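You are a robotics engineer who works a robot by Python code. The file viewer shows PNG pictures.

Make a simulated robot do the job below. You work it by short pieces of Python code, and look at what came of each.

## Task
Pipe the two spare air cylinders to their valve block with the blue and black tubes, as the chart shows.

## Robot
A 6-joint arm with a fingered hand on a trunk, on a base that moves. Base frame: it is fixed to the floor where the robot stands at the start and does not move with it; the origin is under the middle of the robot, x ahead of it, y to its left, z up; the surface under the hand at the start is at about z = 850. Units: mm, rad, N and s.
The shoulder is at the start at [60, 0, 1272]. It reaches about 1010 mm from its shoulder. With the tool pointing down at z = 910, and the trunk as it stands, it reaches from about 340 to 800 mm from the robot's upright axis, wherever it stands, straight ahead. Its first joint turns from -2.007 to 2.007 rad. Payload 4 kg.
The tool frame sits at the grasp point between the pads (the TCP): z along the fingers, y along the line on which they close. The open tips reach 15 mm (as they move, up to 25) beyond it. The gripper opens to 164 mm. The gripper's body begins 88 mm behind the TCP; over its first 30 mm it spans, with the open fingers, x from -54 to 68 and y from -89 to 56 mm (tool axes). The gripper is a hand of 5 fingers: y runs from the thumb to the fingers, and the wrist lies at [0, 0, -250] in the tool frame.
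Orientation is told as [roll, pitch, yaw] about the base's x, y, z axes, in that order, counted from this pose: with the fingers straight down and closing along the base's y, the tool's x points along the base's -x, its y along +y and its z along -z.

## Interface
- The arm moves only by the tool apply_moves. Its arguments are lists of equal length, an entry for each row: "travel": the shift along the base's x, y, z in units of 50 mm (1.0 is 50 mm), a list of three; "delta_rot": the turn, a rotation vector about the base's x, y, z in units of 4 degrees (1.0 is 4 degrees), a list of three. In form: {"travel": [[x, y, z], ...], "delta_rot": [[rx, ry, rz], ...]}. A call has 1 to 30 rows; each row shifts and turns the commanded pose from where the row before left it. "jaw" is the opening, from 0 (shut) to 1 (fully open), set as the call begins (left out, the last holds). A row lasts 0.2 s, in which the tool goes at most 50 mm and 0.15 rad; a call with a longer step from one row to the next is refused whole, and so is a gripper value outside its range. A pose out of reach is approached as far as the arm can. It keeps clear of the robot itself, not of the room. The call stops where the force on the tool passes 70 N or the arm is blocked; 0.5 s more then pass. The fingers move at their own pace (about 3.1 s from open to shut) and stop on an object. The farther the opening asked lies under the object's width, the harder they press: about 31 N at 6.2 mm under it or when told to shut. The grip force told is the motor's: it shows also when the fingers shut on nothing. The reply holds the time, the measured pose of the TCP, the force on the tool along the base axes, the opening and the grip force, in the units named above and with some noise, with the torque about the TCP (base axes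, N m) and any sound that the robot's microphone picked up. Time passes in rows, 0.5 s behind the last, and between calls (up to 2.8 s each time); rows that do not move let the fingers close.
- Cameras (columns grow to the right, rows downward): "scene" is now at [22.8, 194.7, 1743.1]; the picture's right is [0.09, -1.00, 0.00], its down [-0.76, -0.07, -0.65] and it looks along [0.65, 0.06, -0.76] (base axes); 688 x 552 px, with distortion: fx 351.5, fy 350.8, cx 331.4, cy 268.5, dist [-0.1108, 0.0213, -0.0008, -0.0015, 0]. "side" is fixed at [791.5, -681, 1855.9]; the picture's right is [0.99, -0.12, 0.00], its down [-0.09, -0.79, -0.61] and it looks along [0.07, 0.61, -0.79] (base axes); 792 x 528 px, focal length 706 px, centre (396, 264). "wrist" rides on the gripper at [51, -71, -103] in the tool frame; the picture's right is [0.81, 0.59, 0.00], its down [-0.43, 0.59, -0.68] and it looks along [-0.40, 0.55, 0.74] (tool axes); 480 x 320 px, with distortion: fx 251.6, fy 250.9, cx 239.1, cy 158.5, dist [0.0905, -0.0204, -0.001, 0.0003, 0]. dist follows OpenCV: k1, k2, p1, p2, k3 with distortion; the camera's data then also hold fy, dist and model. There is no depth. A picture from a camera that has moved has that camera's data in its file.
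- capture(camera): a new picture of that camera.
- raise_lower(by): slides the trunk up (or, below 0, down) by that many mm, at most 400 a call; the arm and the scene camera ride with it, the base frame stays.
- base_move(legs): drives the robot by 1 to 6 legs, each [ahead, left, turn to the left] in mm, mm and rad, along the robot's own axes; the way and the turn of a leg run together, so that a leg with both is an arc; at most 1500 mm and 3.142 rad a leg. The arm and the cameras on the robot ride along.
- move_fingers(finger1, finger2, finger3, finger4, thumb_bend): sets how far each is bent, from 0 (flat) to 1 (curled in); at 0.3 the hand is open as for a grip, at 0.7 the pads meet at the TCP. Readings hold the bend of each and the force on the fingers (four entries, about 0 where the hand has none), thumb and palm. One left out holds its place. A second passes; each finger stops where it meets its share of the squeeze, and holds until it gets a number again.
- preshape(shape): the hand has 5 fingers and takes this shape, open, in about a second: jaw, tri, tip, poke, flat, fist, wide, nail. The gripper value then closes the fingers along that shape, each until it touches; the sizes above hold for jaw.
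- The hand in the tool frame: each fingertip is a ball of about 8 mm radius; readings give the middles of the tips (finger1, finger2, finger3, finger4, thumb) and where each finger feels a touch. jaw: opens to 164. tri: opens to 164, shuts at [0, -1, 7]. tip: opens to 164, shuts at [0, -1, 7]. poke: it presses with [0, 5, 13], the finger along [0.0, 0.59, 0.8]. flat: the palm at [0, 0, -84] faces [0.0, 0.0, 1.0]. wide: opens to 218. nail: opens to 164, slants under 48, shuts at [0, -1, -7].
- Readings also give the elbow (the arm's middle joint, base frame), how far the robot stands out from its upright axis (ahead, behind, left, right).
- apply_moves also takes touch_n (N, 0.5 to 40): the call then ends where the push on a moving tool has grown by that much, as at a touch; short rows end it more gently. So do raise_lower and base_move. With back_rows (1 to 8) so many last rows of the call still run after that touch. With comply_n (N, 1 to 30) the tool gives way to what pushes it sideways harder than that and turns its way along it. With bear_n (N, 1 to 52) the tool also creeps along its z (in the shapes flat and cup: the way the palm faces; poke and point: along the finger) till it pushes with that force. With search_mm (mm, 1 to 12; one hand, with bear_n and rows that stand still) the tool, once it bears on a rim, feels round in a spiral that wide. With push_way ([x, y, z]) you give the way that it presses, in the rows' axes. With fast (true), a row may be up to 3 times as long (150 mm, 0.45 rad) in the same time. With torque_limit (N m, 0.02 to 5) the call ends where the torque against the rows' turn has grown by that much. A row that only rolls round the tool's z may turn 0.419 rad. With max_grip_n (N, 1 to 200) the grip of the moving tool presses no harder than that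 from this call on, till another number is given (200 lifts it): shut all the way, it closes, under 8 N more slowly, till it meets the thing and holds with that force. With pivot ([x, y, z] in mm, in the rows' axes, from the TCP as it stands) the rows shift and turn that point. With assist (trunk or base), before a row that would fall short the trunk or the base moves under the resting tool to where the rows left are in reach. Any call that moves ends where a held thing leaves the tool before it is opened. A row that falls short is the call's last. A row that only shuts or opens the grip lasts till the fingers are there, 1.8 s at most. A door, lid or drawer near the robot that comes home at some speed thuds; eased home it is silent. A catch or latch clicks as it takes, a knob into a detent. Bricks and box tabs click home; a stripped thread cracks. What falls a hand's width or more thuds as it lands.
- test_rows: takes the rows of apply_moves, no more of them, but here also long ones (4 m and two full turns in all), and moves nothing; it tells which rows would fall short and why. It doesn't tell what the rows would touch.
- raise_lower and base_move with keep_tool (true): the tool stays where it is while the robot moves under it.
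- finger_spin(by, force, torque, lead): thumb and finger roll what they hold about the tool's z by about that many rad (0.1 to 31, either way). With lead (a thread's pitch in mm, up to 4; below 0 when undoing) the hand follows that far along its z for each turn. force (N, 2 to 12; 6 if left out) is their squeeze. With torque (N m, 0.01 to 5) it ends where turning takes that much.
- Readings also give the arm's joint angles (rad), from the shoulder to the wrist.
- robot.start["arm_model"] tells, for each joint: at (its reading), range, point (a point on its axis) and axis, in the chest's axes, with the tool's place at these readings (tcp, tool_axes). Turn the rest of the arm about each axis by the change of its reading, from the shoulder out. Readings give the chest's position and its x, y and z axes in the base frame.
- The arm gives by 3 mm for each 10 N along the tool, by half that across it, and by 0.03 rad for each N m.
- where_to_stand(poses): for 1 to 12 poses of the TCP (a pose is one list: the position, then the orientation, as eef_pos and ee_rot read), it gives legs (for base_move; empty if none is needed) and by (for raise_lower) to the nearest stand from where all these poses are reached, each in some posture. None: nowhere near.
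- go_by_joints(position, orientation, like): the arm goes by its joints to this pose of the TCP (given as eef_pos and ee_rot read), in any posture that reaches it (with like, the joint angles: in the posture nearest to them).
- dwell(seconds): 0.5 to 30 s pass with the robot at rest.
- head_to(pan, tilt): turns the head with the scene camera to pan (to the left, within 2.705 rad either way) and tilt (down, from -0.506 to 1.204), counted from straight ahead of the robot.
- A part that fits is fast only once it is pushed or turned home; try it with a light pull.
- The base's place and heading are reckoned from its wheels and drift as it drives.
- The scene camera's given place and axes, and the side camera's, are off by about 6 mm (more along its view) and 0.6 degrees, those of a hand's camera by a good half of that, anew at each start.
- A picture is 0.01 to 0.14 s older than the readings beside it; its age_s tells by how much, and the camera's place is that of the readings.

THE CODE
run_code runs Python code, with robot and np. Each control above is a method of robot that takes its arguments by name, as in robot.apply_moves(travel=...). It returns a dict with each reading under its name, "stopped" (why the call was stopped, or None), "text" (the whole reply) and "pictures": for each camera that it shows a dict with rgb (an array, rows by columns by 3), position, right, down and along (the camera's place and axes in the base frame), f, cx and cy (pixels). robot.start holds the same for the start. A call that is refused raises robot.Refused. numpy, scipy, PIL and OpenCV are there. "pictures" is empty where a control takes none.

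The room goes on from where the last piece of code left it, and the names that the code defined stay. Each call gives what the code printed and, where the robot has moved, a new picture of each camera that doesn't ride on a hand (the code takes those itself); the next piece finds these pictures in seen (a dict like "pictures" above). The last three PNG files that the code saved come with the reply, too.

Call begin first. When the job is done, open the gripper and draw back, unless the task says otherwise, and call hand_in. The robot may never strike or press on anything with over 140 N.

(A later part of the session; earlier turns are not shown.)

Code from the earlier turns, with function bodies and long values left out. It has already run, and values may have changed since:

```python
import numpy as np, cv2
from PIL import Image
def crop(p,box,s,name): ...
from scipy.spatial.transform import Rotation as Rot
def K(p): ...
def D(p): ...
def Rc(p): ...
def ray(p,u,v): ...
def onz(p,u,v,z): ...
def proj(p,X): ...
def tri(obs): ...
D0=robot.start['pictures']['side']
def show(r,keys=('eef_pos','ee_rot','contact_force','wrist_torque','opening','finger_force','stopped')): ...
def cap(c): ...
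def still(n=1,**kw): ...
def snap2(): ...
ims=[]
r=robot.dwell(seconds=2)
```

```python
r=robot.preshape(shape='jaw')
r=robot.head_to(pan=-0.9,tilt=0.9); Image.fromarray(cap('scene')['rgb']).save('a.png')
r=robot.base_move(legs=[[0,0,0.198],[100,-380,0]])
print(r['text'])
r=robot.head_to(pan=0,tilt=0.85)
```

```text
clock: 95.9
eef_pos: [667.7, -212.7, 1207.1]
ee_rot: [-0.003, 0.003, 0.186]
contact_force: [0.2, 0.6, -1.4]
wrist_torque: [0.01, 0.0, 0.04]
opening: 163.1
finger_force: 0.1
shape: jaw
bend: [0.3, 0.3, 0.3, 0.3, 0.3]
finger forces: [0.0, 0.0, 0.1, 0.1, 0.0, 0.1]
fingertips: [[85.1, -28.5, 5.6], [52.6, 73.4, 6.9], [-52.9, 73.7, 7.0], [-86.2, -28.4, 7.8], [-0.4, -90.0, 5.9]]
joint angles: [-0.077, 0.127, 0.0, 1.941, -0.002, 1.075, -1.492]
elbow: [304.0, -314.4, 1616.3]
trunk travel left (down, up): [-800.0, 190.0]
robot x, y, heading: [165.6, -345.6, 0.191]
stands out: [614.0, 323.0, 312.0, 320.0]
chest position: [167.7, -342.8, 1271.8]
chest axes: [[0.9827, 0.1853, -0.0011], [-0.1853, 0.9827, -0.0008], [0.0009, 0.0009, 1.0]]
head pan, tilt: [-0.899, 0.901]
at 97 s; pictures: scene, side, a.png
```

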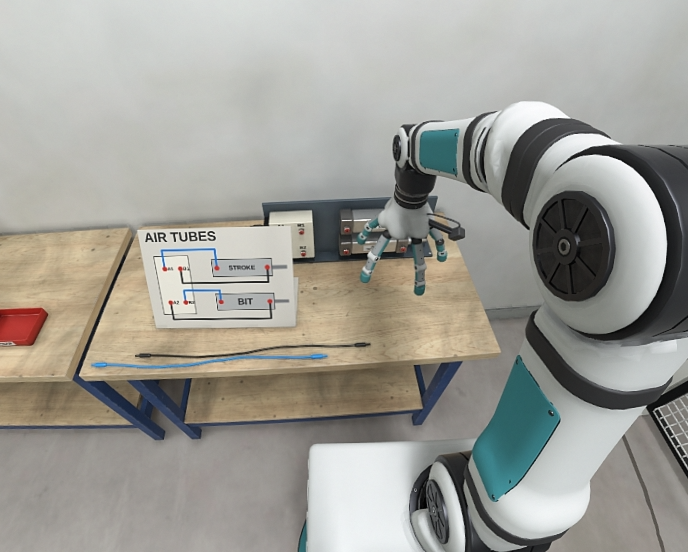

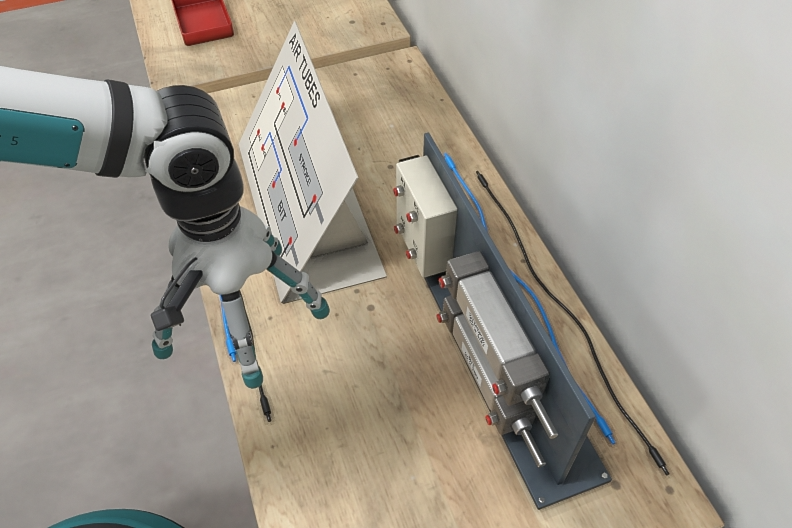

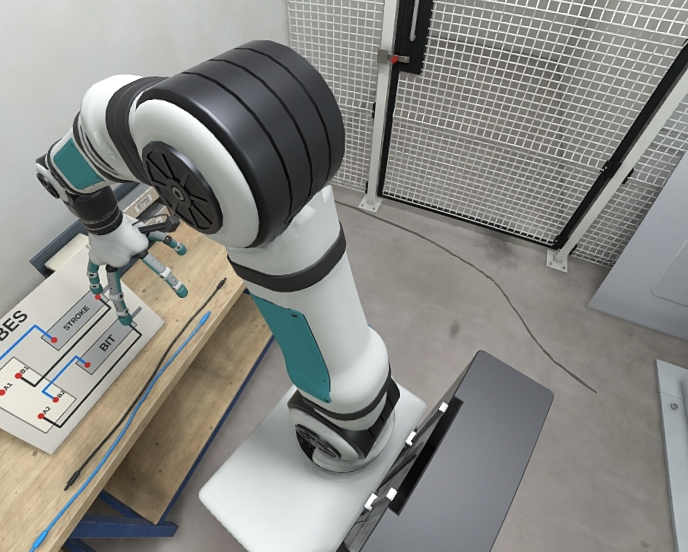

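```python
TH=0.198
RT=Rot.from_euler('z',TH).as_matrix()
R0=np.diag([-1.,1,-1])
def T2B(p): return RT@np.array(p,float)
def B2T(p): return RT.T@np.array(p,float)
def Rof(e): return Rot.from_euler('xyz',e).as_matrix()@R0
def eul(R): return Rot.from_matrix(R@R0).as_euler('xyz')
def ori(tilt=0,yaw=0,roll=0):
    # bench-frame: tip direction yawed by yaw; hand leaned back by tilt; rolled about the tip direction
    return RT@Rot.from_euler('z',yaw,degrees=True).as_matrix()@Rot.from_euler('x',roll,degrees=True).as_matrix()@Rot.from_euler('y',-tilt,degrees=True).as_matrix()@R0
LAST={}
def note(r):
    LAST.update(r); return r
def state():
    return note(robot.dwell(seconds=0.5))
def rows_to(p0,Ra,p1,Rb,step=30,rstep=0.1):
    dp=np.array(p1)-p0; rv=Rot.from_matrix(Rb@Ra.T).as_rotvec()
    n=int(max(1,np.ceil(np.linalg.norm(dp)/step),np.ceil(np.linalg.norm(rv)/rstep)))
    return [(dp/n/50).tolist()]*n,[(np.degrees(rv)/n/4).tolist()]*n
def goto(pT,R=None,step=30,rstep=0.1,quiet=False,**kw):
    r=state()
    p0=np.array(r['eef_pos']);Ra=Rof(r['ee_rot'])
    if R is None: R=Ra
    tr,dr=rows_to(p0,Ra,T2B(pT),R,step,rstep)
    for i in range(0,len(tr),30):
        r=note(robot.apply_moves(travel=tr[i:i+30],delta_rot=dr[i:i+30],**kw))
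        if r['stopped']: break
    if not quiet: rep(r,pT,R)
    return r
def rep(r,pT=None,R=None):
    p=B2T(r['eef_pos']); s='at %s F %s'%(p.round(1),B2T(r['contact_force']).round(1))
    if pT is not None: s+=' err %s rot %.2fdeg'%((p-pT).round(1),np.degrees(Rot.from_matrix(Rof(r['ee_rot'])@R.T).magnitude()))
    print(s,'q',np.round(r['joint angles'],2),'STOP '+str(r['stopped']) if r['stopped'] else '')
    for l in r['text'].split('\n'):
        if any(k in l.lower() for k in('sound','heard','click','short','thud','microphone')): print('   >>',l)
def test(pT,R):
    r=state(); tr,dr=rows_to(np.array(r['eef_pos']),Rof(r['ee_rot']),T2B(pT),R,100,0.3)
    return robot.test_rows(travel=tr,delta_rot=dr)['text']
def onu(p,u,v,U):
    o,d=ray(p,u,v);o=B2T(o);d=B2T(d); return o+d*(U-o[0])/d[0]
side_px=dict(A1=(370+77/3,120+213/3),B1=(370+119/3,120+291/3),A2=(370+80/3,120+327/3),B2=(370+115/3,120+402/3),SC=(370+214/3,120+486/3),BC=(370+207/3,120+594/3),SR=(370+376/3,120+805/3),BR=(370+355/3,120+899/3))
for n,(u,v) in side_px.items(): print(n,onu(D0,u-.33,v-.33,912))
S1=seen['scene']
crop(S1,(250,185,450,285),6,'a.png')
for n,(u,v) in dict(tabFR=(499,351),tabFL=(81,375),chartFR=(296,326),chartFL=(157,327),blackR=(370,344),blueR=(328,356),blackL=(135,355),blueL=(92,365)).items(): print(n,B2T(onz(S1,u,v,852)))
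```

```text
A1 [912.     7.45 939.94]
B1 [912.   -69.67 952.91]
A2 [912.     1.58 842.39]
B2 [912.   -66.96 848.44]
SC [ 912.   -223.43  964.77]
BC [ 912.   -226.41  866.9 ]
SR [ 912.   -432.11  989.73]
BR [ 912.   -432.99  893.73]
tabFR [ 580.24 -673.35  852.  ]
tabFL [512.55 511.19 852.  ]
chartFR [677.02 -87.1  852.  ]
chartFL [673.28 334.   852.  ]
blackR [ 613.99 -301.31  852.  ]
blueR [ 578.03 -181.17  852.  ]
blackL [578.61 371.65 852.  ]
blueL [544.01 490.65 852.  ]
at 97 s; pictures: a.png
```

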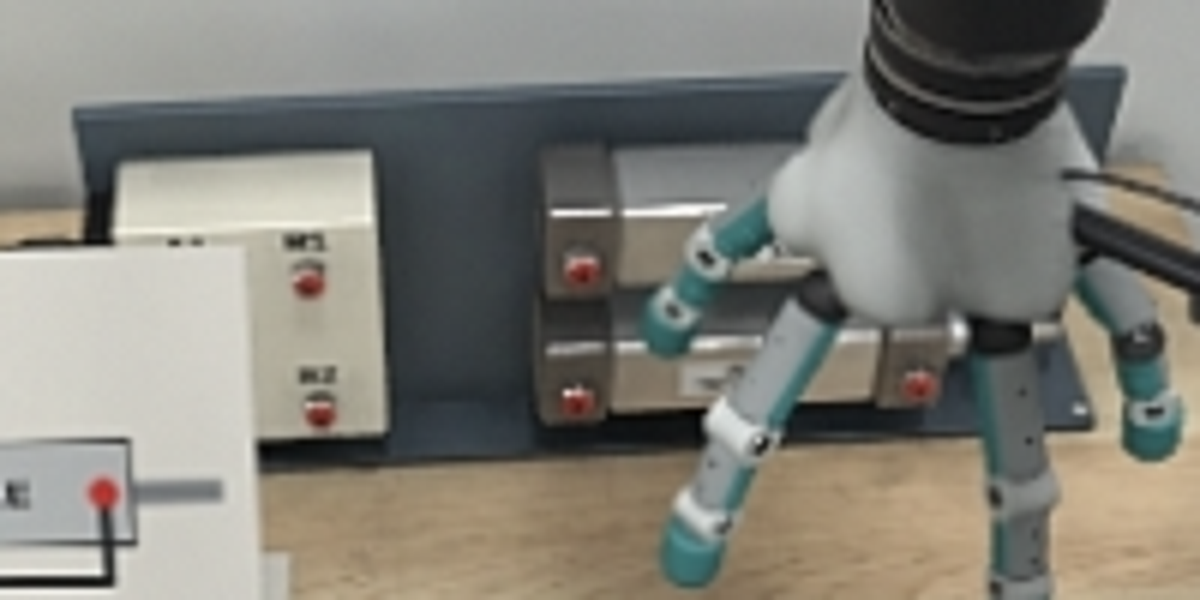

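```python
sc=lambda a,b:(250+a/6-.42,185+b/6-.42)
scene_px=dict(B1=sc(308,284),B2=sc(320,414),SC=sc(582,271),BC=sc(577,404),BR=sc(919,387))
for n in scene_px:
    X,e=tri([(S1,*scene_px[n]),(D0,side_px[n][0]-.33,side_px[n][1]-.33)]); print(n,B2T(X),e)
sd=lambda a,b:(370+a/3-.33,120+b/3-.33)
for n,a,b in (('plateTL',sc(77,120),sd(164,42)),('plateTR',sc(1125,80),sd(660,897)),('baseFR',sc(1095,428),sd(505,1165)),('valveTFR',sc(378,222),sd(168,297))):
    X,e=tri([(S1,*a),(D0,*b)]); print(n,B2T(X),e)
X,e=tri([(S1,291.5,224),(D0,357,178)]); print('chart TR',B2T(X),e)
X,e=tri([(S1,138,230),(D0,294,21)]); print('chart TL',B2T(X),e)
X,e=tri([(S1,296,326),(D0,283,302)]); print('chart FR',B2T(X),e)
for n,(u,v) in dict(blueB_L=(447,155),blueB_R=(613,442),blackB_L=(478,172),blackB_R=(667,473),chartFR=(283,302),chartBR=(386,278),baseFR=(539,508),baseBR=(611,480),tableFront=(258,527),tableFront2=(175,150),tableBack=(720,526),tableBack2=(415,46)).items():
    print(n,B2T(onz(D0,u,v,853)))
crop(D0,(220,0,480,330),4,'a.png')
```

```text
B1 [ 901.48 -107.69 1011.02] [9.57, 9.57]
B2 [ 900.58 -108.34  916.72] [9.62, 9.62]
SC [ 904.6  -246.87 1014.79] [10.47, 10.47]
BC [ 905.75 -247.35  917.08] [10.09, 10.09]
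BR [ 912.73 -435.16  920.79] [10.9, 10.9]
plateTL [ 965.85   10.01 1067.58] [8.22, 8.22]
plateTR [ 988.27 -532.86 1070.8 ] [11.44, 11.44]
baseFR [ 947.4  -555.65  850.66] [10.66, 10.66]
valveTFR [ 915.44 -143.72 1039.93] [9.43, 9.43]
chart TR [ 822.95  -93.17 1111.35] [10.89, 10.89]
chart TL [ 823.47  336.47 1102.53] [6.55, 6.55]
chart FR [676.5  -90.64 842.74] [6.8, 6.8]
blueB_L [1068.75  148.68  853.  ]
blueB_R [1087.81 -508.82  853.  ]
blackB_L [1110.44   83.81  853.  ]
blackB_R [1139.39 -576.06  853.  ]
chartFR [ 671.79 -104.45  853.  ]
chartBR [ 856.17 -110.44  853.  ]
baseFR [ 939.73 -564.56  853.  ]
baseBR [1056.5  -560.01  853.  ]
tableFront [ 555.97 -467.11  853.  ]
tableFront2 [543.3  335.67 853.  ]
tableBack [1169.11 -665.78  853.  ]
tableBack2 [1127.01  517.97  853.  ]
at 97 s; pictures: a.png
```

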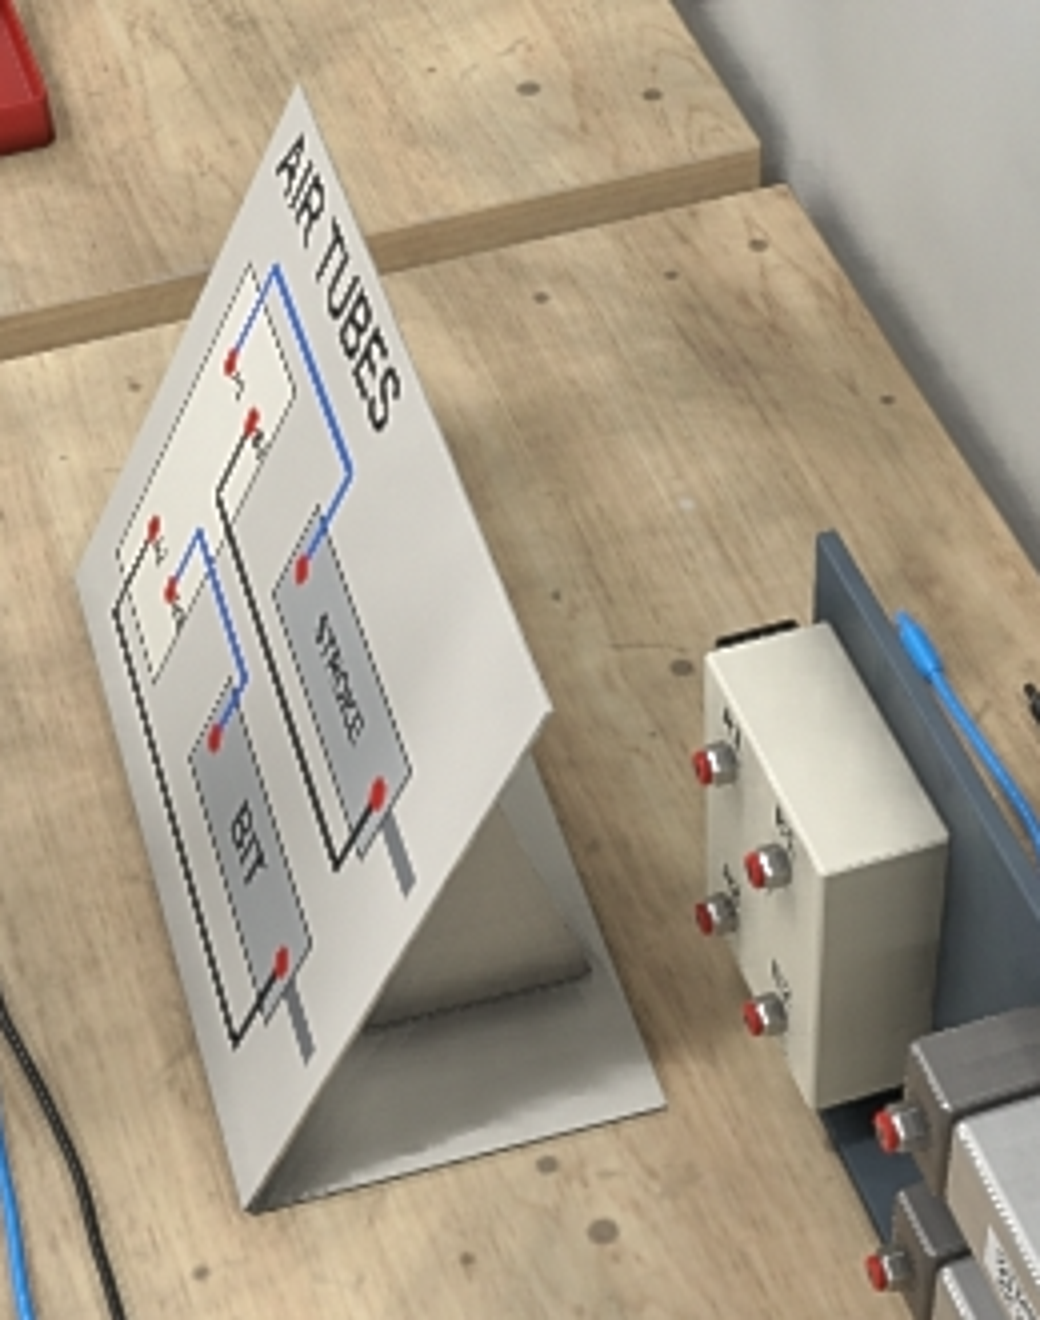

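```python
r=robot.preshape(shape='wide')
print(test([730,-340,1080],ori(40,-15)))
r=goto([730,-340,1080],ori(40,-15))
W=[]
def wshot(name=None,s=2.5):
    w=cap('wrist'); W.append(w)
    if name: Image.fromarray(w['rgb']).resize((int(480*s),int(320*s)),Image.BICUBIC).save(name)
    return w
w=wshot('a.png'); print({k:v for k,v in w.items() if k!='rgb'})
```

```text
every row is in reach
fingertips at the last pose, as now bent (base frame): [[688.0, -221.0, 1017.0], [729.0, -92.0, 1044.0], [835.0, -97.0, 1133.0], [859.0, -231.0, 1161.0], [767.0, -307.0, 1090.0]]
at [ 730.1 -341.4 1081.5] F [ 0.5 -0.2  0.6] err [ 0.1 -1.4  1.5] rot 0.12deg q [-0.18  0.37  0.    2.17 -1.77  0.27  0.54] 
{'position': array([ 673.2, -255. , 1127.8]), 'right': array([-0.58,  0.63, -0.52]), 'down': array([-0.06,  0.6 ,  0.8 ]), 'along': array([ 0.81,  0.5 , -0.31]), 'f': 251.6, 'cx': 239.1, 'cy': 158.5, 'fy': 250.9, 'dist': array([ 0.09, -0.02, -0.  ,  0.  ,  0.  ]), 'model': 'radial', 'age_s': 0.024}
at 102 s; pictures: scene, side, a.png
```

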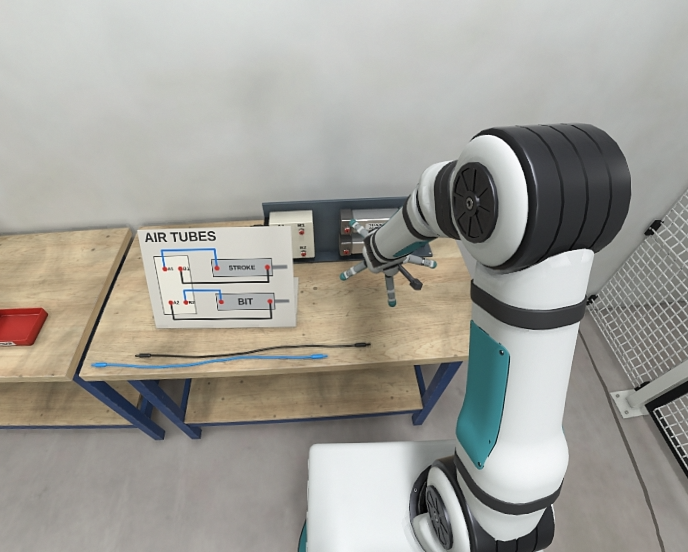

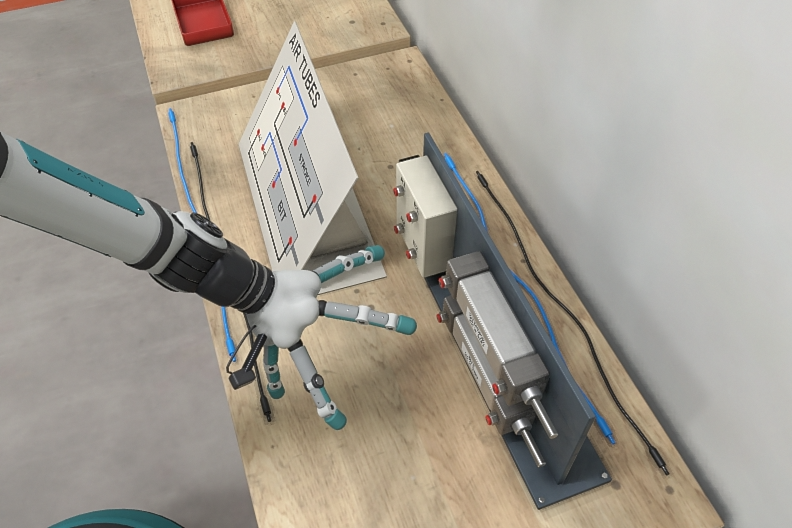

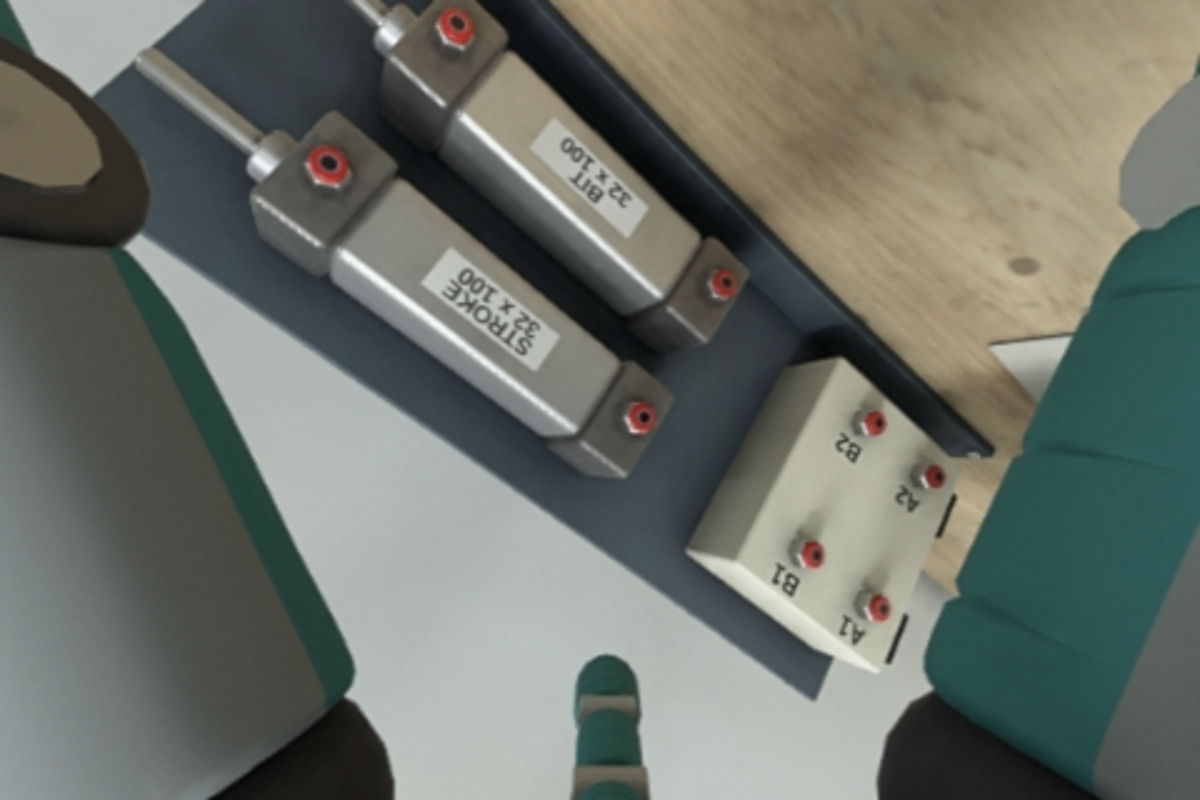

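```python
ps=[cap('wrist') for i in range(6)]
print(np.array([p['position'] for p in ps])); print(np.array([p['along'] for p in ps])*100)
rs=[state() for i in range(6)]
print(np.array([r['eef_pos'] for r in rs])); print(np.array([r['ee_rot'] for r in rs])*1000); print(np.array([r['joint angles'] for r in rs])*1000);print(np.array([r['chest position'] for r in rs]))
print(robot.capture(camera='wrist')['text'])
AM=robot.start['arm_model']
def fk(q,full=False):
    R=np.eye(3);t=np.zeros(3);pts=[]
    for i in range(7):
        a=np.array(AM['axis'][i]);p=np.array(AM['point'][i])
        pts.append(R@p+t)
        if np.linalg.norm(a)<.5: continue
        Ri=Rot.from_rotvec(a/np.linalg.norm(a)*(q[i]-AM['at'][i])).as_matrix()
        t=t+R@(p-Ri@p);R=R@Ri
    P=R@np.array(AM['tcp'])+t; Rr=R@np.array(AM['tool_axes']).T
    return (P,Rr,pts) if full else (P,Rr)
r=rs[-1];C=np.array(r['chest axes']).T
P,Rr=fk(r['joint angles']);print(C@P+r['chest position'],r['eef_pos'],eul(C@Rr),r['ee_rot'])
```

```text
[[ 673.2 -255.  1127.8]
 [ 673.2 -255.  1127.8]
 [ 673.2 -255.  1127.8]
 [ 673.2 -255.  1127.8]
 [ 673.2 -255.  1127.8]
 [ 673.2 -255.  1127.8]]
[[ 81.12  49.63 -30.91]
 [ 81.12  49.63 -30.91]
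 [ 81.12  49.63 -30.91]
 [ 81.12  49.63 -30.91]
 [ 81.12  49.63 -30.91]
 [ 81.12  49.63 -30.91]]
[[ 785.1 -190.4 1080.6]
 [ 785.1 -190.5 1080.8]
 [ 785.1 -190.5 1080.8]
 [ 785.  -190.5 1080.8]
 [ 785.  -190.5 1080.8]
 [ 785.  -190.5 1080.8]]
[[  -2. -696.  -64.]
 [  -2. -696.  -64.]
 [  -2. -696.  -64.]
 [  -2. -696.  -64.]
 [  -2. -696.  -64.]
 [  -2. -696.  -64.]]
[[ -176.   374.     0.  2169. -1763.   274.   536.]
 [ -176.   374.     0.  2171. -1763.   274.   536.]
 [ -176.   374.     0.  2171. -1763.   274.   536.]
 [ -176.   374.     0.  2171. -1763.   274.   536.]
 [ -176.   374.     0.  2171. -1763.   274.   536.]
 [ -176.   374.     0.  2171. -1763.   274.   536.]]
[[ 168.  -342.3 1271.8]
 [ 167.9 -342.4 1271.8]
 [ 167.9 -342.4 1271.8]
 [ 167.9 -342.4 1271.8]
 [ 167.9 -342.4 1271.8]
 [ 167.9 -342.4 1271.8]]
taken
[ 782.64 -192.59 1081.74] [785.0, -190.5, 1080.8] [ 0.   -0.7  -0.07] [-0.002, -0.696, -0.064]
at 105 s; pictures: scene, side
```

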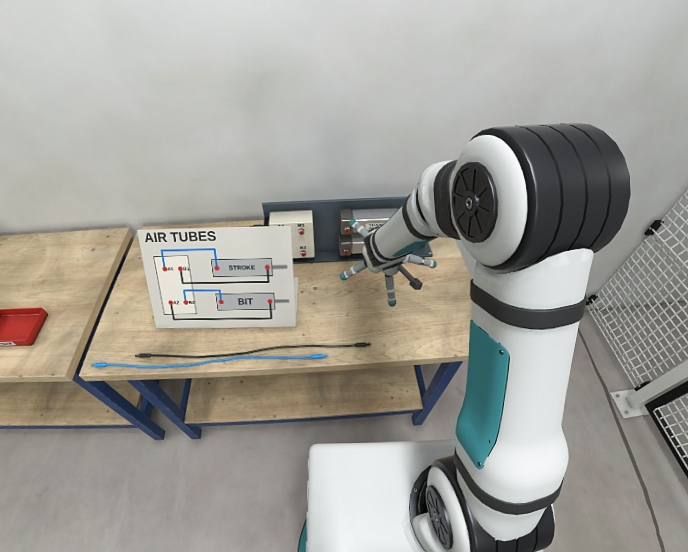

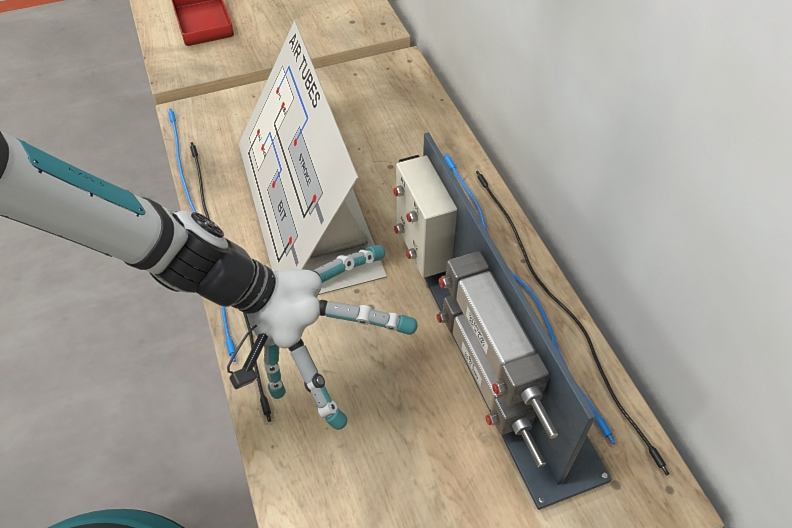

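```python
from scipy.optimize import least_squares
QR=np.array(AM['range'])
def ik(pT,R,q0=None,chest=None,C=None):
    if q0 is None:q0=LAST['joint angles']
    if chest is None: chest=np.array(LAST['chest position'])
    if C is None: C=np.array(LAST['chest axes']).T
    P=C.T@(T2B(pT)-chest);Rr=C.T@R
    idx=[0,1,3,4,5,6]
    def f(x):
        q=np.zeros(7);q[idx]=x;p,r=fk(q)
        return np.r_[p-P,200*Rot.from_matrix(r@Rr.T).as_rotvec()]
    s=least_squares(f,np.array(q0,float)[idx],method='lm');q=np.zeros(7);q[idx]=s.x
    return q,np.linalg.norm(s.fun)
def boxd(P,lo,hi):
    d=np.maximum(np.array(lo)-P,P-np.array(hi)); return np.linalg.norm(np.maximum(d,0),axis=-1)+np.minimum(d.max(-1),0)
CH=dict(v=-98,u0=672,u1=824)
def envd(P):
    P=np.atleast_2d(P); out={}
    out['table']=boxd(P,[540,-690,800],[1190,520,850])
    out['panel']=np.minimum(boxd(P,[900,-530,850],[990,0,1045]),boxd(P,[962,-560,850],[992,15,1074]))
    a=np.array([CH['u0'],850.]);b=np.array([CH['u1'],1113.]);e=(b-a)/np.linalg.norm(b-a);n=np.array([-e[1],e[0]])
    Q=np.c_[(P[:,[0,2]]-a)@e,P[:,1],(P[:,[0,2]]-a)@n]
    out['chart']=boxd(Q,[0,CH['v'],-3],[np.linalg.norm(b-a),340,1])
    out['wall']=1190-P[:,0]
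    return out
def hand_spheres(tips=None):
    if tips is None: tips=LAST['fingertips']
    S=[]
    az=np.radians([-18,54,126,198,270])
    for t,a in zip(tips,az):
        e=np.array([np.cos(a),np.sin(a),0]);t=np.array(t,float);b=e*44+[0,0,-98]
        d=np.linalg.norm(t-b);m=(t+b)/2;ax=(t-b)/d;o=e-ax*(e@ax);o/=np.linalg.norm(o)
        k=m+o*np.sqrt(max(0,62**2-(d/2)**2))
        for s in np.linspace(0,1,4): S.append([*(b+(k-b)*s),11])
        for s in np.linspace(0,1,5)[1:]: S.append([*(k+(t-k)*s),11-3*s])
    for a in np.radians(np.arange(0,360,36)): S.append([36*np.cos(a),36*np.sin(a),-108,21])
    S+= [[0,0,-140,42],[0,0,-175,45],[0,0,-210,55],[0,0,-250,66],[56,-78,-108,24],[40,-55,-112,15]]
    return np.array(S)
def clear(pT,R,tips=None,q=None,skip=0,chest=None,C=None):
    S=hand_spheres(tips);P=np.array(pT)+S[:,:3]@(RT.T@R).T;rad=S[:,3]
    if q is not None:
        if chest is None: chest=np.array(LAST['chest position'])
        if C is None: C=np.array(LAST['chest axes']).T
        pts=fk(q,True)[2]; el=B2T(C@pts[3]+chest);wr=B2T(C@pts[5]+chest)
        P=np.vstack([P,[el+(wr-el)*s for s in np.linspace(0,1,9)]]);rad=np.r_[rad,[65]*9]
    return {k:int(round((v-rad).min())) for k,v in envd(P).items()}
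def check(pT,R,n=12,tips=None,p0=None,Ra=None,q=None,pr=True):
    if p0 is None:p0=B2T(LAST['eef_pos']);Ra=Rof(LAST['ee_rot'])
    if q is None:q=LAST['joint angles']
    rv=Rot.from_matrix(R@Ra.T).as_rotvec();m={};qs=[];em=0
    for s in np.linspace(0,1,n+1)[1:]:
        p=p0+(np.array(pT)-p0)*s;Rr=Rot.from_rotvec(rv*s).as_matrix()@Ra
        q,e=ik(p,Rr,q);qs.append(q);em=max(em,e)
        for k,v in clear(p,Rr,tips,q).items(): m[k]=min(m.get(k,999),v)
    qs=np.array(qs);mar=np.minimum(qs-QR[:,0],QR[:,1]-qs).min(0);mar[2]=9
    if pr: print('  chk',m,'ikerr %.1f'%em,'margin %.2f j%d'%(mar.min(),mar.argmin()),'min|q5| %.2f'%abs(qs[:,5]).min(),'qend',qs[-1].round(2))
    return m,em,mar.min(),qs
views=[([760,-330,1040],ori(15,-20)),([770,-290,1020],ori(20,-10,25)),([770,-440,1020],ori(20,-20,0)),([760,-420,1060],ori(20,-50,0)),([770,-270,1040],ori(10,0,0))]
p0=None;Ra=None;q=None
for p,R in views:
    m,e,mg,qs=check(p,R,p0=p0,Ra=Ra,q=q);p0=np.array(p,float);Ra=R;q=qs[-1]
```

```text
chk {'table': 160, 'panel': 44, 'chart': 118, 'wall': 328} ikerr 0.0 margin 0.43 j3 min|q5| 0.25 qend [-0.13  0.61  0.    1.75 -0.22  0.56 -0.93]
  chk {'table': 122, 'panel': 32, 'chart': 99, 'wall': 322} ikerr 0.0 margin 0.70 j3 min|q5| 0.36 qend [-0.01  0.63  0.    1.87  1.06  0.39 -2.28]
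  chk {'table': 123, 'panel': 32, 'chart': 106, 'wall': 321} ikerr 0.0 margin 0.70 j3 min|q5| 0.33 qend [ 0.06  0.63  0.    1.79 -0.24  0.39 -1.09]
  chk {'table': 138, 'panel': 30, 'chart': 200, 'wall': 309} ikerr 0.0 margin 0.77 j5 min|q5| 0.41 qend [-0.04  0.59  0.    1.74 -0.46  0.65 -0.32]
  chk {'table': 174, 'panel': 25, 'chart': 74, 'wall': 304} ikerr 0.0 margin 0.74 j5 min|q5| 0.62 qend [-0.19  0.67  0.    1.62 -0.05  0.68 -1.36]
at 105 s; pictures: none, as the robot has not moved
```

```python
V=[]
def view():
    r=state(); w=cap('wrist'); w['eef']=np.array(r['eef_pos']);w['R']=Rof(r['ee_rot']);w['q']=r['joint angles'];w['tips']=r['fingertips']; return w
V.append(view())
for p,R in views:
    r=goto(p,R,touch_n=8) if False else goto(p,R,step=20,rstep=0.07)
    V.append(view())
def tile(ims,c=2,s=1.0):
    ims=[i['rgb'] if isinstance(i,dict) else i for i in ims]
    while len(ims)%c: ims.append(np.zeros_like(ims[0]))
    a=np.vstack([np.hstack(ims[i:i+c]) for i in range(0,len(ims),c)])
    return Image.fromarray(cv2.resize(a,None,fx=s,fy=s,interpolation=cv2.INTER_CUBIC))
tile(V,2,1.4).save('a.png')
for w in V: print(w['R'].T@(w['position']-w['eef']),(w['R'].T@w['along'])*100,(w['R'].T@w['right'])*100)
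```

```text
at [ 758.2 -330.  1039.2] F [ 0.   0.2 -0.2] err [-1.8  0.  -0.8] rot 0.19deg q [-0.13  0.6   0.    1.77 -0.22  0.55 -0.94] 
at [ 767.5 -290.  1020.1] F [-0.  -0.2  0.9] err [-2.5 -0.   0.1] rot 0.44deg q [-0.    0.62  0.    1.88  1.06  0.4  -2.28] 
at [ 772.6 -441.3 1019.9] F [-0.3  1.2  0.2] err [ 2.6 -1.3 -0.1] rot 0.13deg q [ 0.07  0.63  0.    1.79 -0.24  0.39 -1.09] 
at [ 760.5 -417.2 1060.8] F [-0.6 -0.2 -0.3] err [0.5 2.8 0.8] rot 0.35deg q [-0.04  0.58  0.    1.75 -0.47  0.65 -0.31] 
at [ 769.6 -272.1 1041.2] F [ 0.5  0.2 -0.1] err [-0.4 -2.1  1.2] rot 0.29deg q [-0.18  0.66  0.    1.63 -0.04  0.68 -1.37] 
[  50.46  -72.14 -104.82] [-39.89  54.82  73.51] [80.88 58.8   0.04]
[  51.34  -71.24 -103.06] [-39.68  54.9   73.56] [80.97 58.69 -0.14]
[  50.79  -70.46 -102.11] [-39.79  54.67  73.68] [80.94 58.72  0.14]
[  51.44  -69.4  -103.11] [-39.96  54.8   73.49] [80.82 58.89  0.04]
[  50.67  -71.82 -103.64] [-39.83  54.74  73.6 ] [80.8  58.93 -0.11]
[  51.43  -70.41 -102.21] [-39.91  54.69  73.59] [80.8  58.92  0.04]
at 122 s; pictures: scene, side, a.png
```

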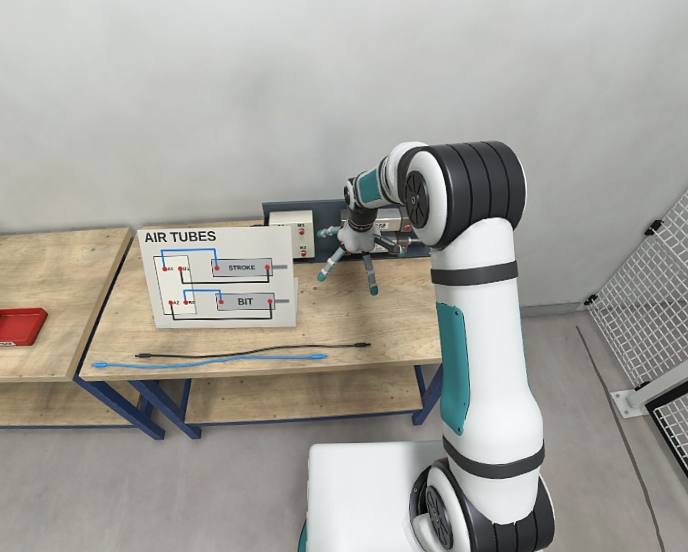

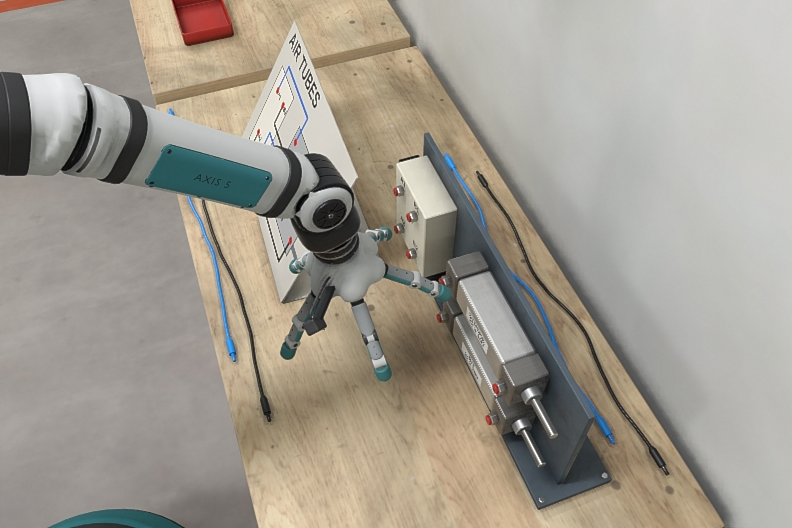

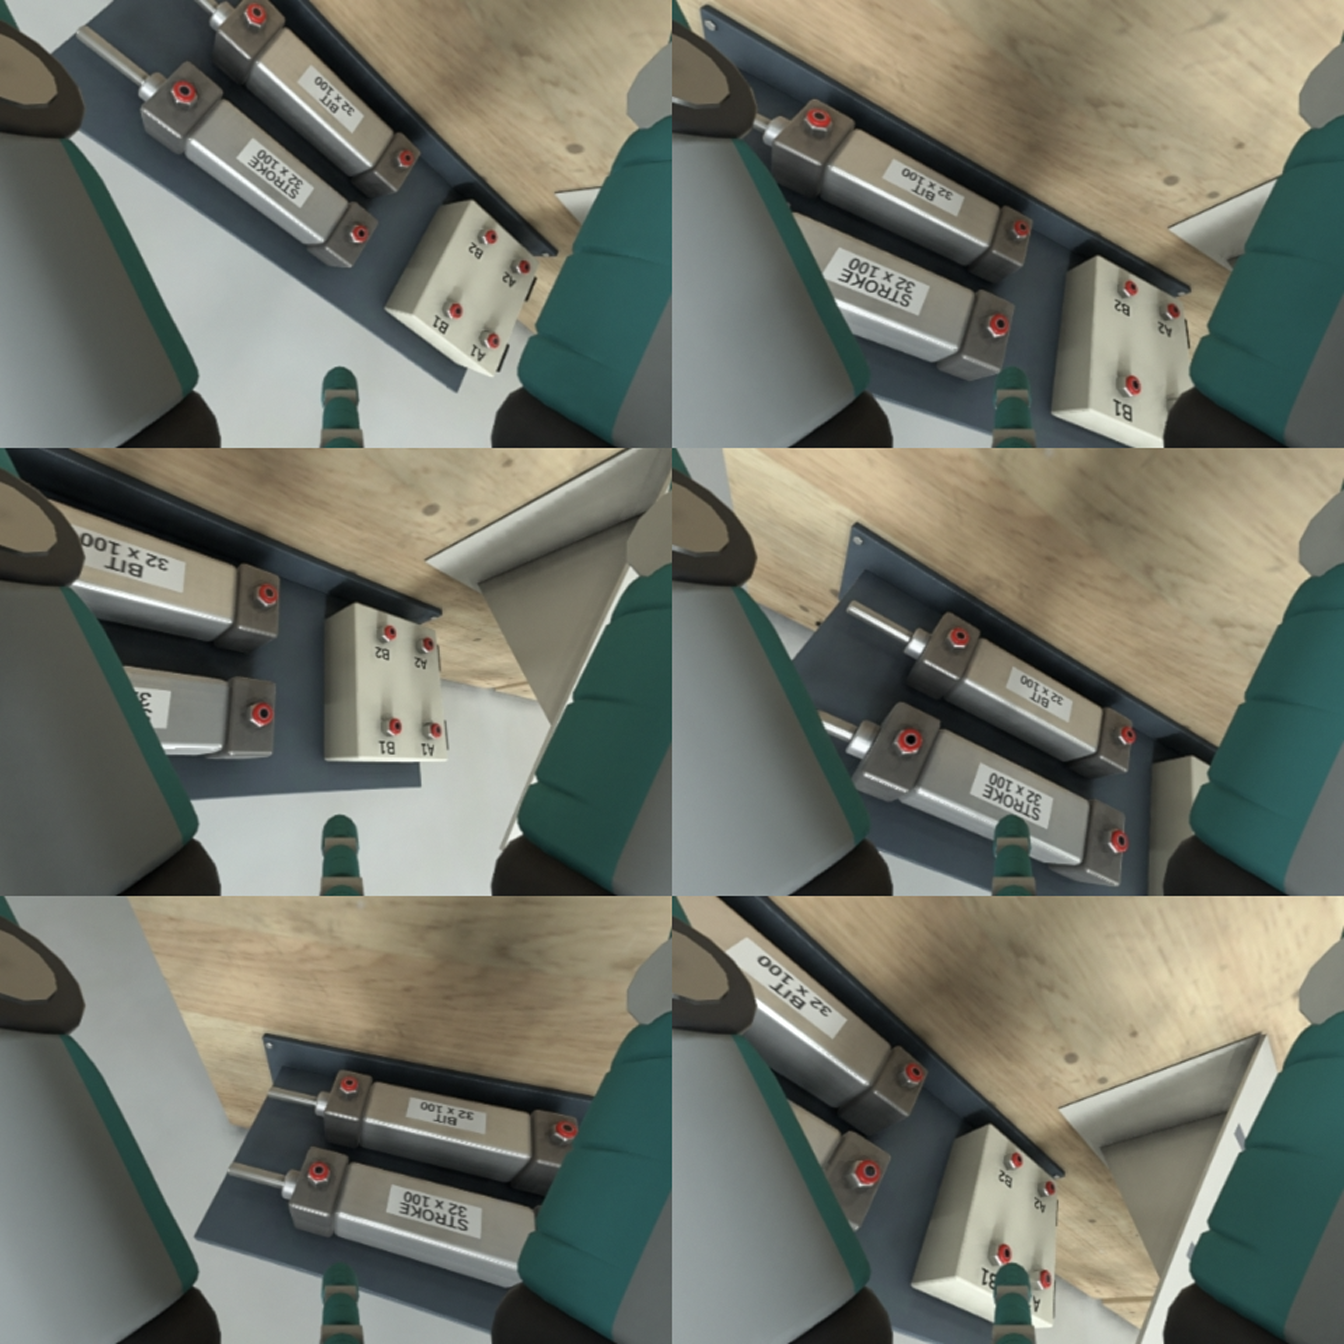

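```python
def find_holes(rgb,minarea=25):
    a=rgb.astype(float);red=(a[...,0]-np.maximum(a[...,1],a[...,2])>45)&(a[...,0]>1.6*a[...,1])
    n,lab,st,ce=cv2.connectedComponentsWithStats(cv2.morphologyEx(red.astype(np.uint8),cv2.MORPH_CLOSE,np.ones((3,3),np.uint8)))
    out=[]
    for i in range(1,n):
        if st[i,4]<minarea: continue
        ys,xs=np.where(lab==i);hull=cv2.convexHull(np.c_[xs,ys].astype(np.int32))
        m=np.zeros(red.shape,np.uint8);cv2.fillConvexPoly(m,hull,1)
        Rv=a[...,0];hi=np.percentile(Rv[(lab==i)&red],60);lo=Rv[m>0].min()
        wgt=np.clip((hi*0.5+lo*0.5+8-Rv),0,None)*m
        if wgt.sum()<1: continue
        k,l2=cv2.connectedComponents((wgt>0).astype(np.uint8))
        j=max(range(1,k),key=lambda j:wgt[l2==j].sum());wgt=wgt*(l2==j)
        yy,xx=np.indices(wgt.shape)
        out.append(((xx*wgt).sum()/wgt.sum(),(yy*wgt).sum()/wgt.sum(),st[i,4]))
    return np.array(out)
P0=dict(A1=(899,-48,1013),B1=(901,-108,1013),A2=(899,-48,918),B2=(901,-108,918),SC=(905,-247,1013),BC=(905,-247,918),SR=(913,-436,1013),BR=(913,-436,918))
names=list(P0)
def match(w,P,tol=22):
    H=find_holes(w['rgb']);o={}
    if len(H)==0: return o
    for n in P:
        uv=proj(w,T2B(P[n]));d=np.linalg.norm(H[:,:2]-uv,axis=1)
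        if d.min()<tol:o[n]=H[d.argmin(),:2]
    return o
OB=[match(w,P0) for w in V]
OB[5].pop('B1',None);OB[5].pop('A1',None)
for o in OB: print({k:v.round(1).tolist() for k,v in o.items()})
def corr(w,c):
    Rr=Rot.from_rotvec(c[3:6]/1000).as_matrix()@Rc(w);p=dict(w)
    p['position']=w['position']+Rc(w).T@c[:3];p['right'],p['down'],p['along']=Rr;return p
def res(x):
    c=x[:6];P=x[6:].reshape(-1,3);e=[]
    for w,o in zip(V,OB):
        p=corr(w,c)
        for n,uv in o.items(): e+=list(proj(p,T2B(P[names.index(n)]))-uv)
    return np.r_[e,c[:3]/4*.4,c[3:]/6*.4]
s=least_squares(res,np.r_[np.zeros(6),np.ravel([P0[n] for n in names])])
print(s.x[:6],np.sqrt(np.mean(s.fun**2)));print(dict(zip(names,s.x[6:].reshape(-1,3).round(1).tolist())));print(s.fun)
```

```text
{'A1': [353.5, 243.3], 'B1': [326.9, 221.8], 'A2': [375.6, 190.6], 'B2': [352.1, 168.7], 'SC': [257.8, 166.3], 'BC': [290.9, 112.3], 'SR': [131.5, 64.2], 'BR': [183.1, 8.1]}
{'B1': [330.8, 274.3], 'A2': [359.1, 221.3], 'B2': [328.9, 204.4], 'SC': [234.3, 230.8], 'BC': [250.2, 161.7], 'BR': [104.7, 82.4]}
{'A1': [312.4, 201.1], 'B1': [283.4, 198.1], 'B2': [279.6, 130.7], 'SC': [188.1, 189.1], 'BC': [192.0, 102.9]}
{'SC': [320.6, 280.0], 'BC': [326.7, 204.0], 'SR': [170.2, 207.8], 'BR': [205.8, 133.5]}
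{'BC': [405.0, 165.2], 'SR': [227.2, 195.3], 'BR': [249.2, 132.8]}
{'A2': [270.9, 207.5], 'B2': [247.6, 187.4], 'SC': [141.1, 195.9], 'BC': [174.1, 125.0]}
[-1.3   0.48 -0.96  0.21 -3.89 -0.1 ] 0.25513198084259037
{'A1': [887.0, -53.4, 1022.0], 'B1': [889.4, -113.6, 1022.1], 'A2': [889.8, -50.8, 925.0], 'B2': [892.0, -111.5, 924.9], 'SC': [895.1, -251.4, 1023.0], 'BC': [895.3, -251.8, 927.9], 'SR': [899.1, -437.0, 1025.1], 'BR': [900.7, -437.2, 930.3]}
[ 0.18 -0.05  0.13 -0.06  0.05 -0.09  0.06 -0.04 -0.06 -0.1  -0.15  0.02  0.09 -0.12  0.3   0.48 -0.09  0.04 -0.33 -0.01 -0.27  0.15 -0.25  0.26
 -0.41  0.25 -0.52 -0.09 -0.15  0.12  0.    0.05 -0.19 -0.04 -0.14  0.18 -0.22  0.32 -0.3   0.02 -0.43 -0.37 -0.32  0.32 -0.19 -0.15  0.7  -0.15
  0.28 -0.33  0.39 -0.37  0.35  0.17  0.43  0.02  0.63 -0.19  0.32 -0.31 -0.13  0.05 -0.1   0.01 -0.26 -0.01]
at 122 s; pictures: none, as the robot has not moved
```

```python
def ports_of(x):
    u0,yaw,du,vA,vB,vC,vR,z1,z2=x
    Rr=Rot.from_euler('z',yaw,degrees=True).as_matrix()
    f=lambda d,v,z: np.array([u0,-250,0])+Rr@np.array([d,v+250,z])
    return dict(A1=f(du,vA,z1),B1=f(du,vB,z1),A2=f(du,vA,z2),B2=f(du,vB,z2),SC=f(0,vC,z1),BC=f(0,vC,z2),SR=f(0,vR,z1),BR=f(0,vR,z2))
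def res2(x):
    c=x[:6];P=ports_of(x[6:]);e=[]
    for w,o in zip(V,OB):
        p=corr(w,c)
        for n,uv in o.items(): e+=list(proj(p,T2B(P[n]))-uv)
    return np.r_[e,c[:3]/3*.4,c[3:]/6*.4]
s2=least_squares(res2,np.r_[np.zeros(6),895,2,0,-52,-112,-251,-437,1023,928])
print(s2.x,np.sqrt(np.mean(s2.fun**2)))
print(np.sqrt(np.diag(np.linalg.inv(s2.jac.T@s2.jac)))*.4)
CC=s2.x[:6];PORT=ports_of(s2.x[6:])
def zoom(w,c,h=30,s=10):
    x,y=int(round(c[0])),int(round(c[1]))
    a=cv2.copyMakeBorder(w['rgb'],h,h,h,h,cv2.BORDER_CONSTANT)[y:y+2*h,x:x+2*h]
    return cv2.resize(a,None,fx=s,fy=s,interpolation=cv2.INTER_CUBIC)
tile([zoom(V[3],OB[3]['SR'],20),zoom(V[5],OB[5]['SC'],20),zoom(V[2],OB[2]['B1'],20),zoom(V[3],OB[3]['SC'],20)],2).save('b.png')
check([640,-320,960],ori(0,-60))
r=goto([700,-330,1020],ori(0,-30),step=25)
check([620,-310,930],ori(0,-85))
r=goto([620,-310,930],ori(0,-85),step=25)
w=view();Wt=[w];tile([w],1,2.5).save('a.png')
```

```text
[  -1.52   -1.17    0.03    2.9    -9.04   -1.18  893.75    2.61   -0.57  -54.84 -114.58 -251.21 -436.43 1021.96  927.38] 0.3368998254337135
[0.79 0.85 0.41 2.3  2.16 1.09 0.71 0.14 0.69 0.91 0.75 0.5  0.54 0.53 0.6 ]
  chk {'table': 112, 'panel': 32, 'chart': 86, 'wall': 319} ikerr 0.0 margin 0.61 j3 min|q5| 0.55 qend [-0.12  0.64  0.    1.95  0.    0.55 -0.42]
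at [ 700.7 -330.8 1018.9] F [-0.3 -0.8 -0.5] err [ 0.7 -0.8 -1.1] rot 0.41deg q [-0.09  0.62  0.    1.76 -0.    0.76 -0.97] 
  chk {'table': 82, 'panel': 86, 'chart': 111, 'wall': 376} ikerr 0.0 margin 0.57 j3 min|q5| 0.47 qend [-0.14  0.68  0.    2.   -0.    0.47  0.05]
at [ 620.7 -312.1  929.3] F [ 0.2 -0.   0. ] err [ 0.7 -2.1 -0.7] rot 0.15deg q [-0.14  0.67  0.    2.   -0.    0.46  0.04]
at 128 s; pictures: scene, side, b.png, a.png
```

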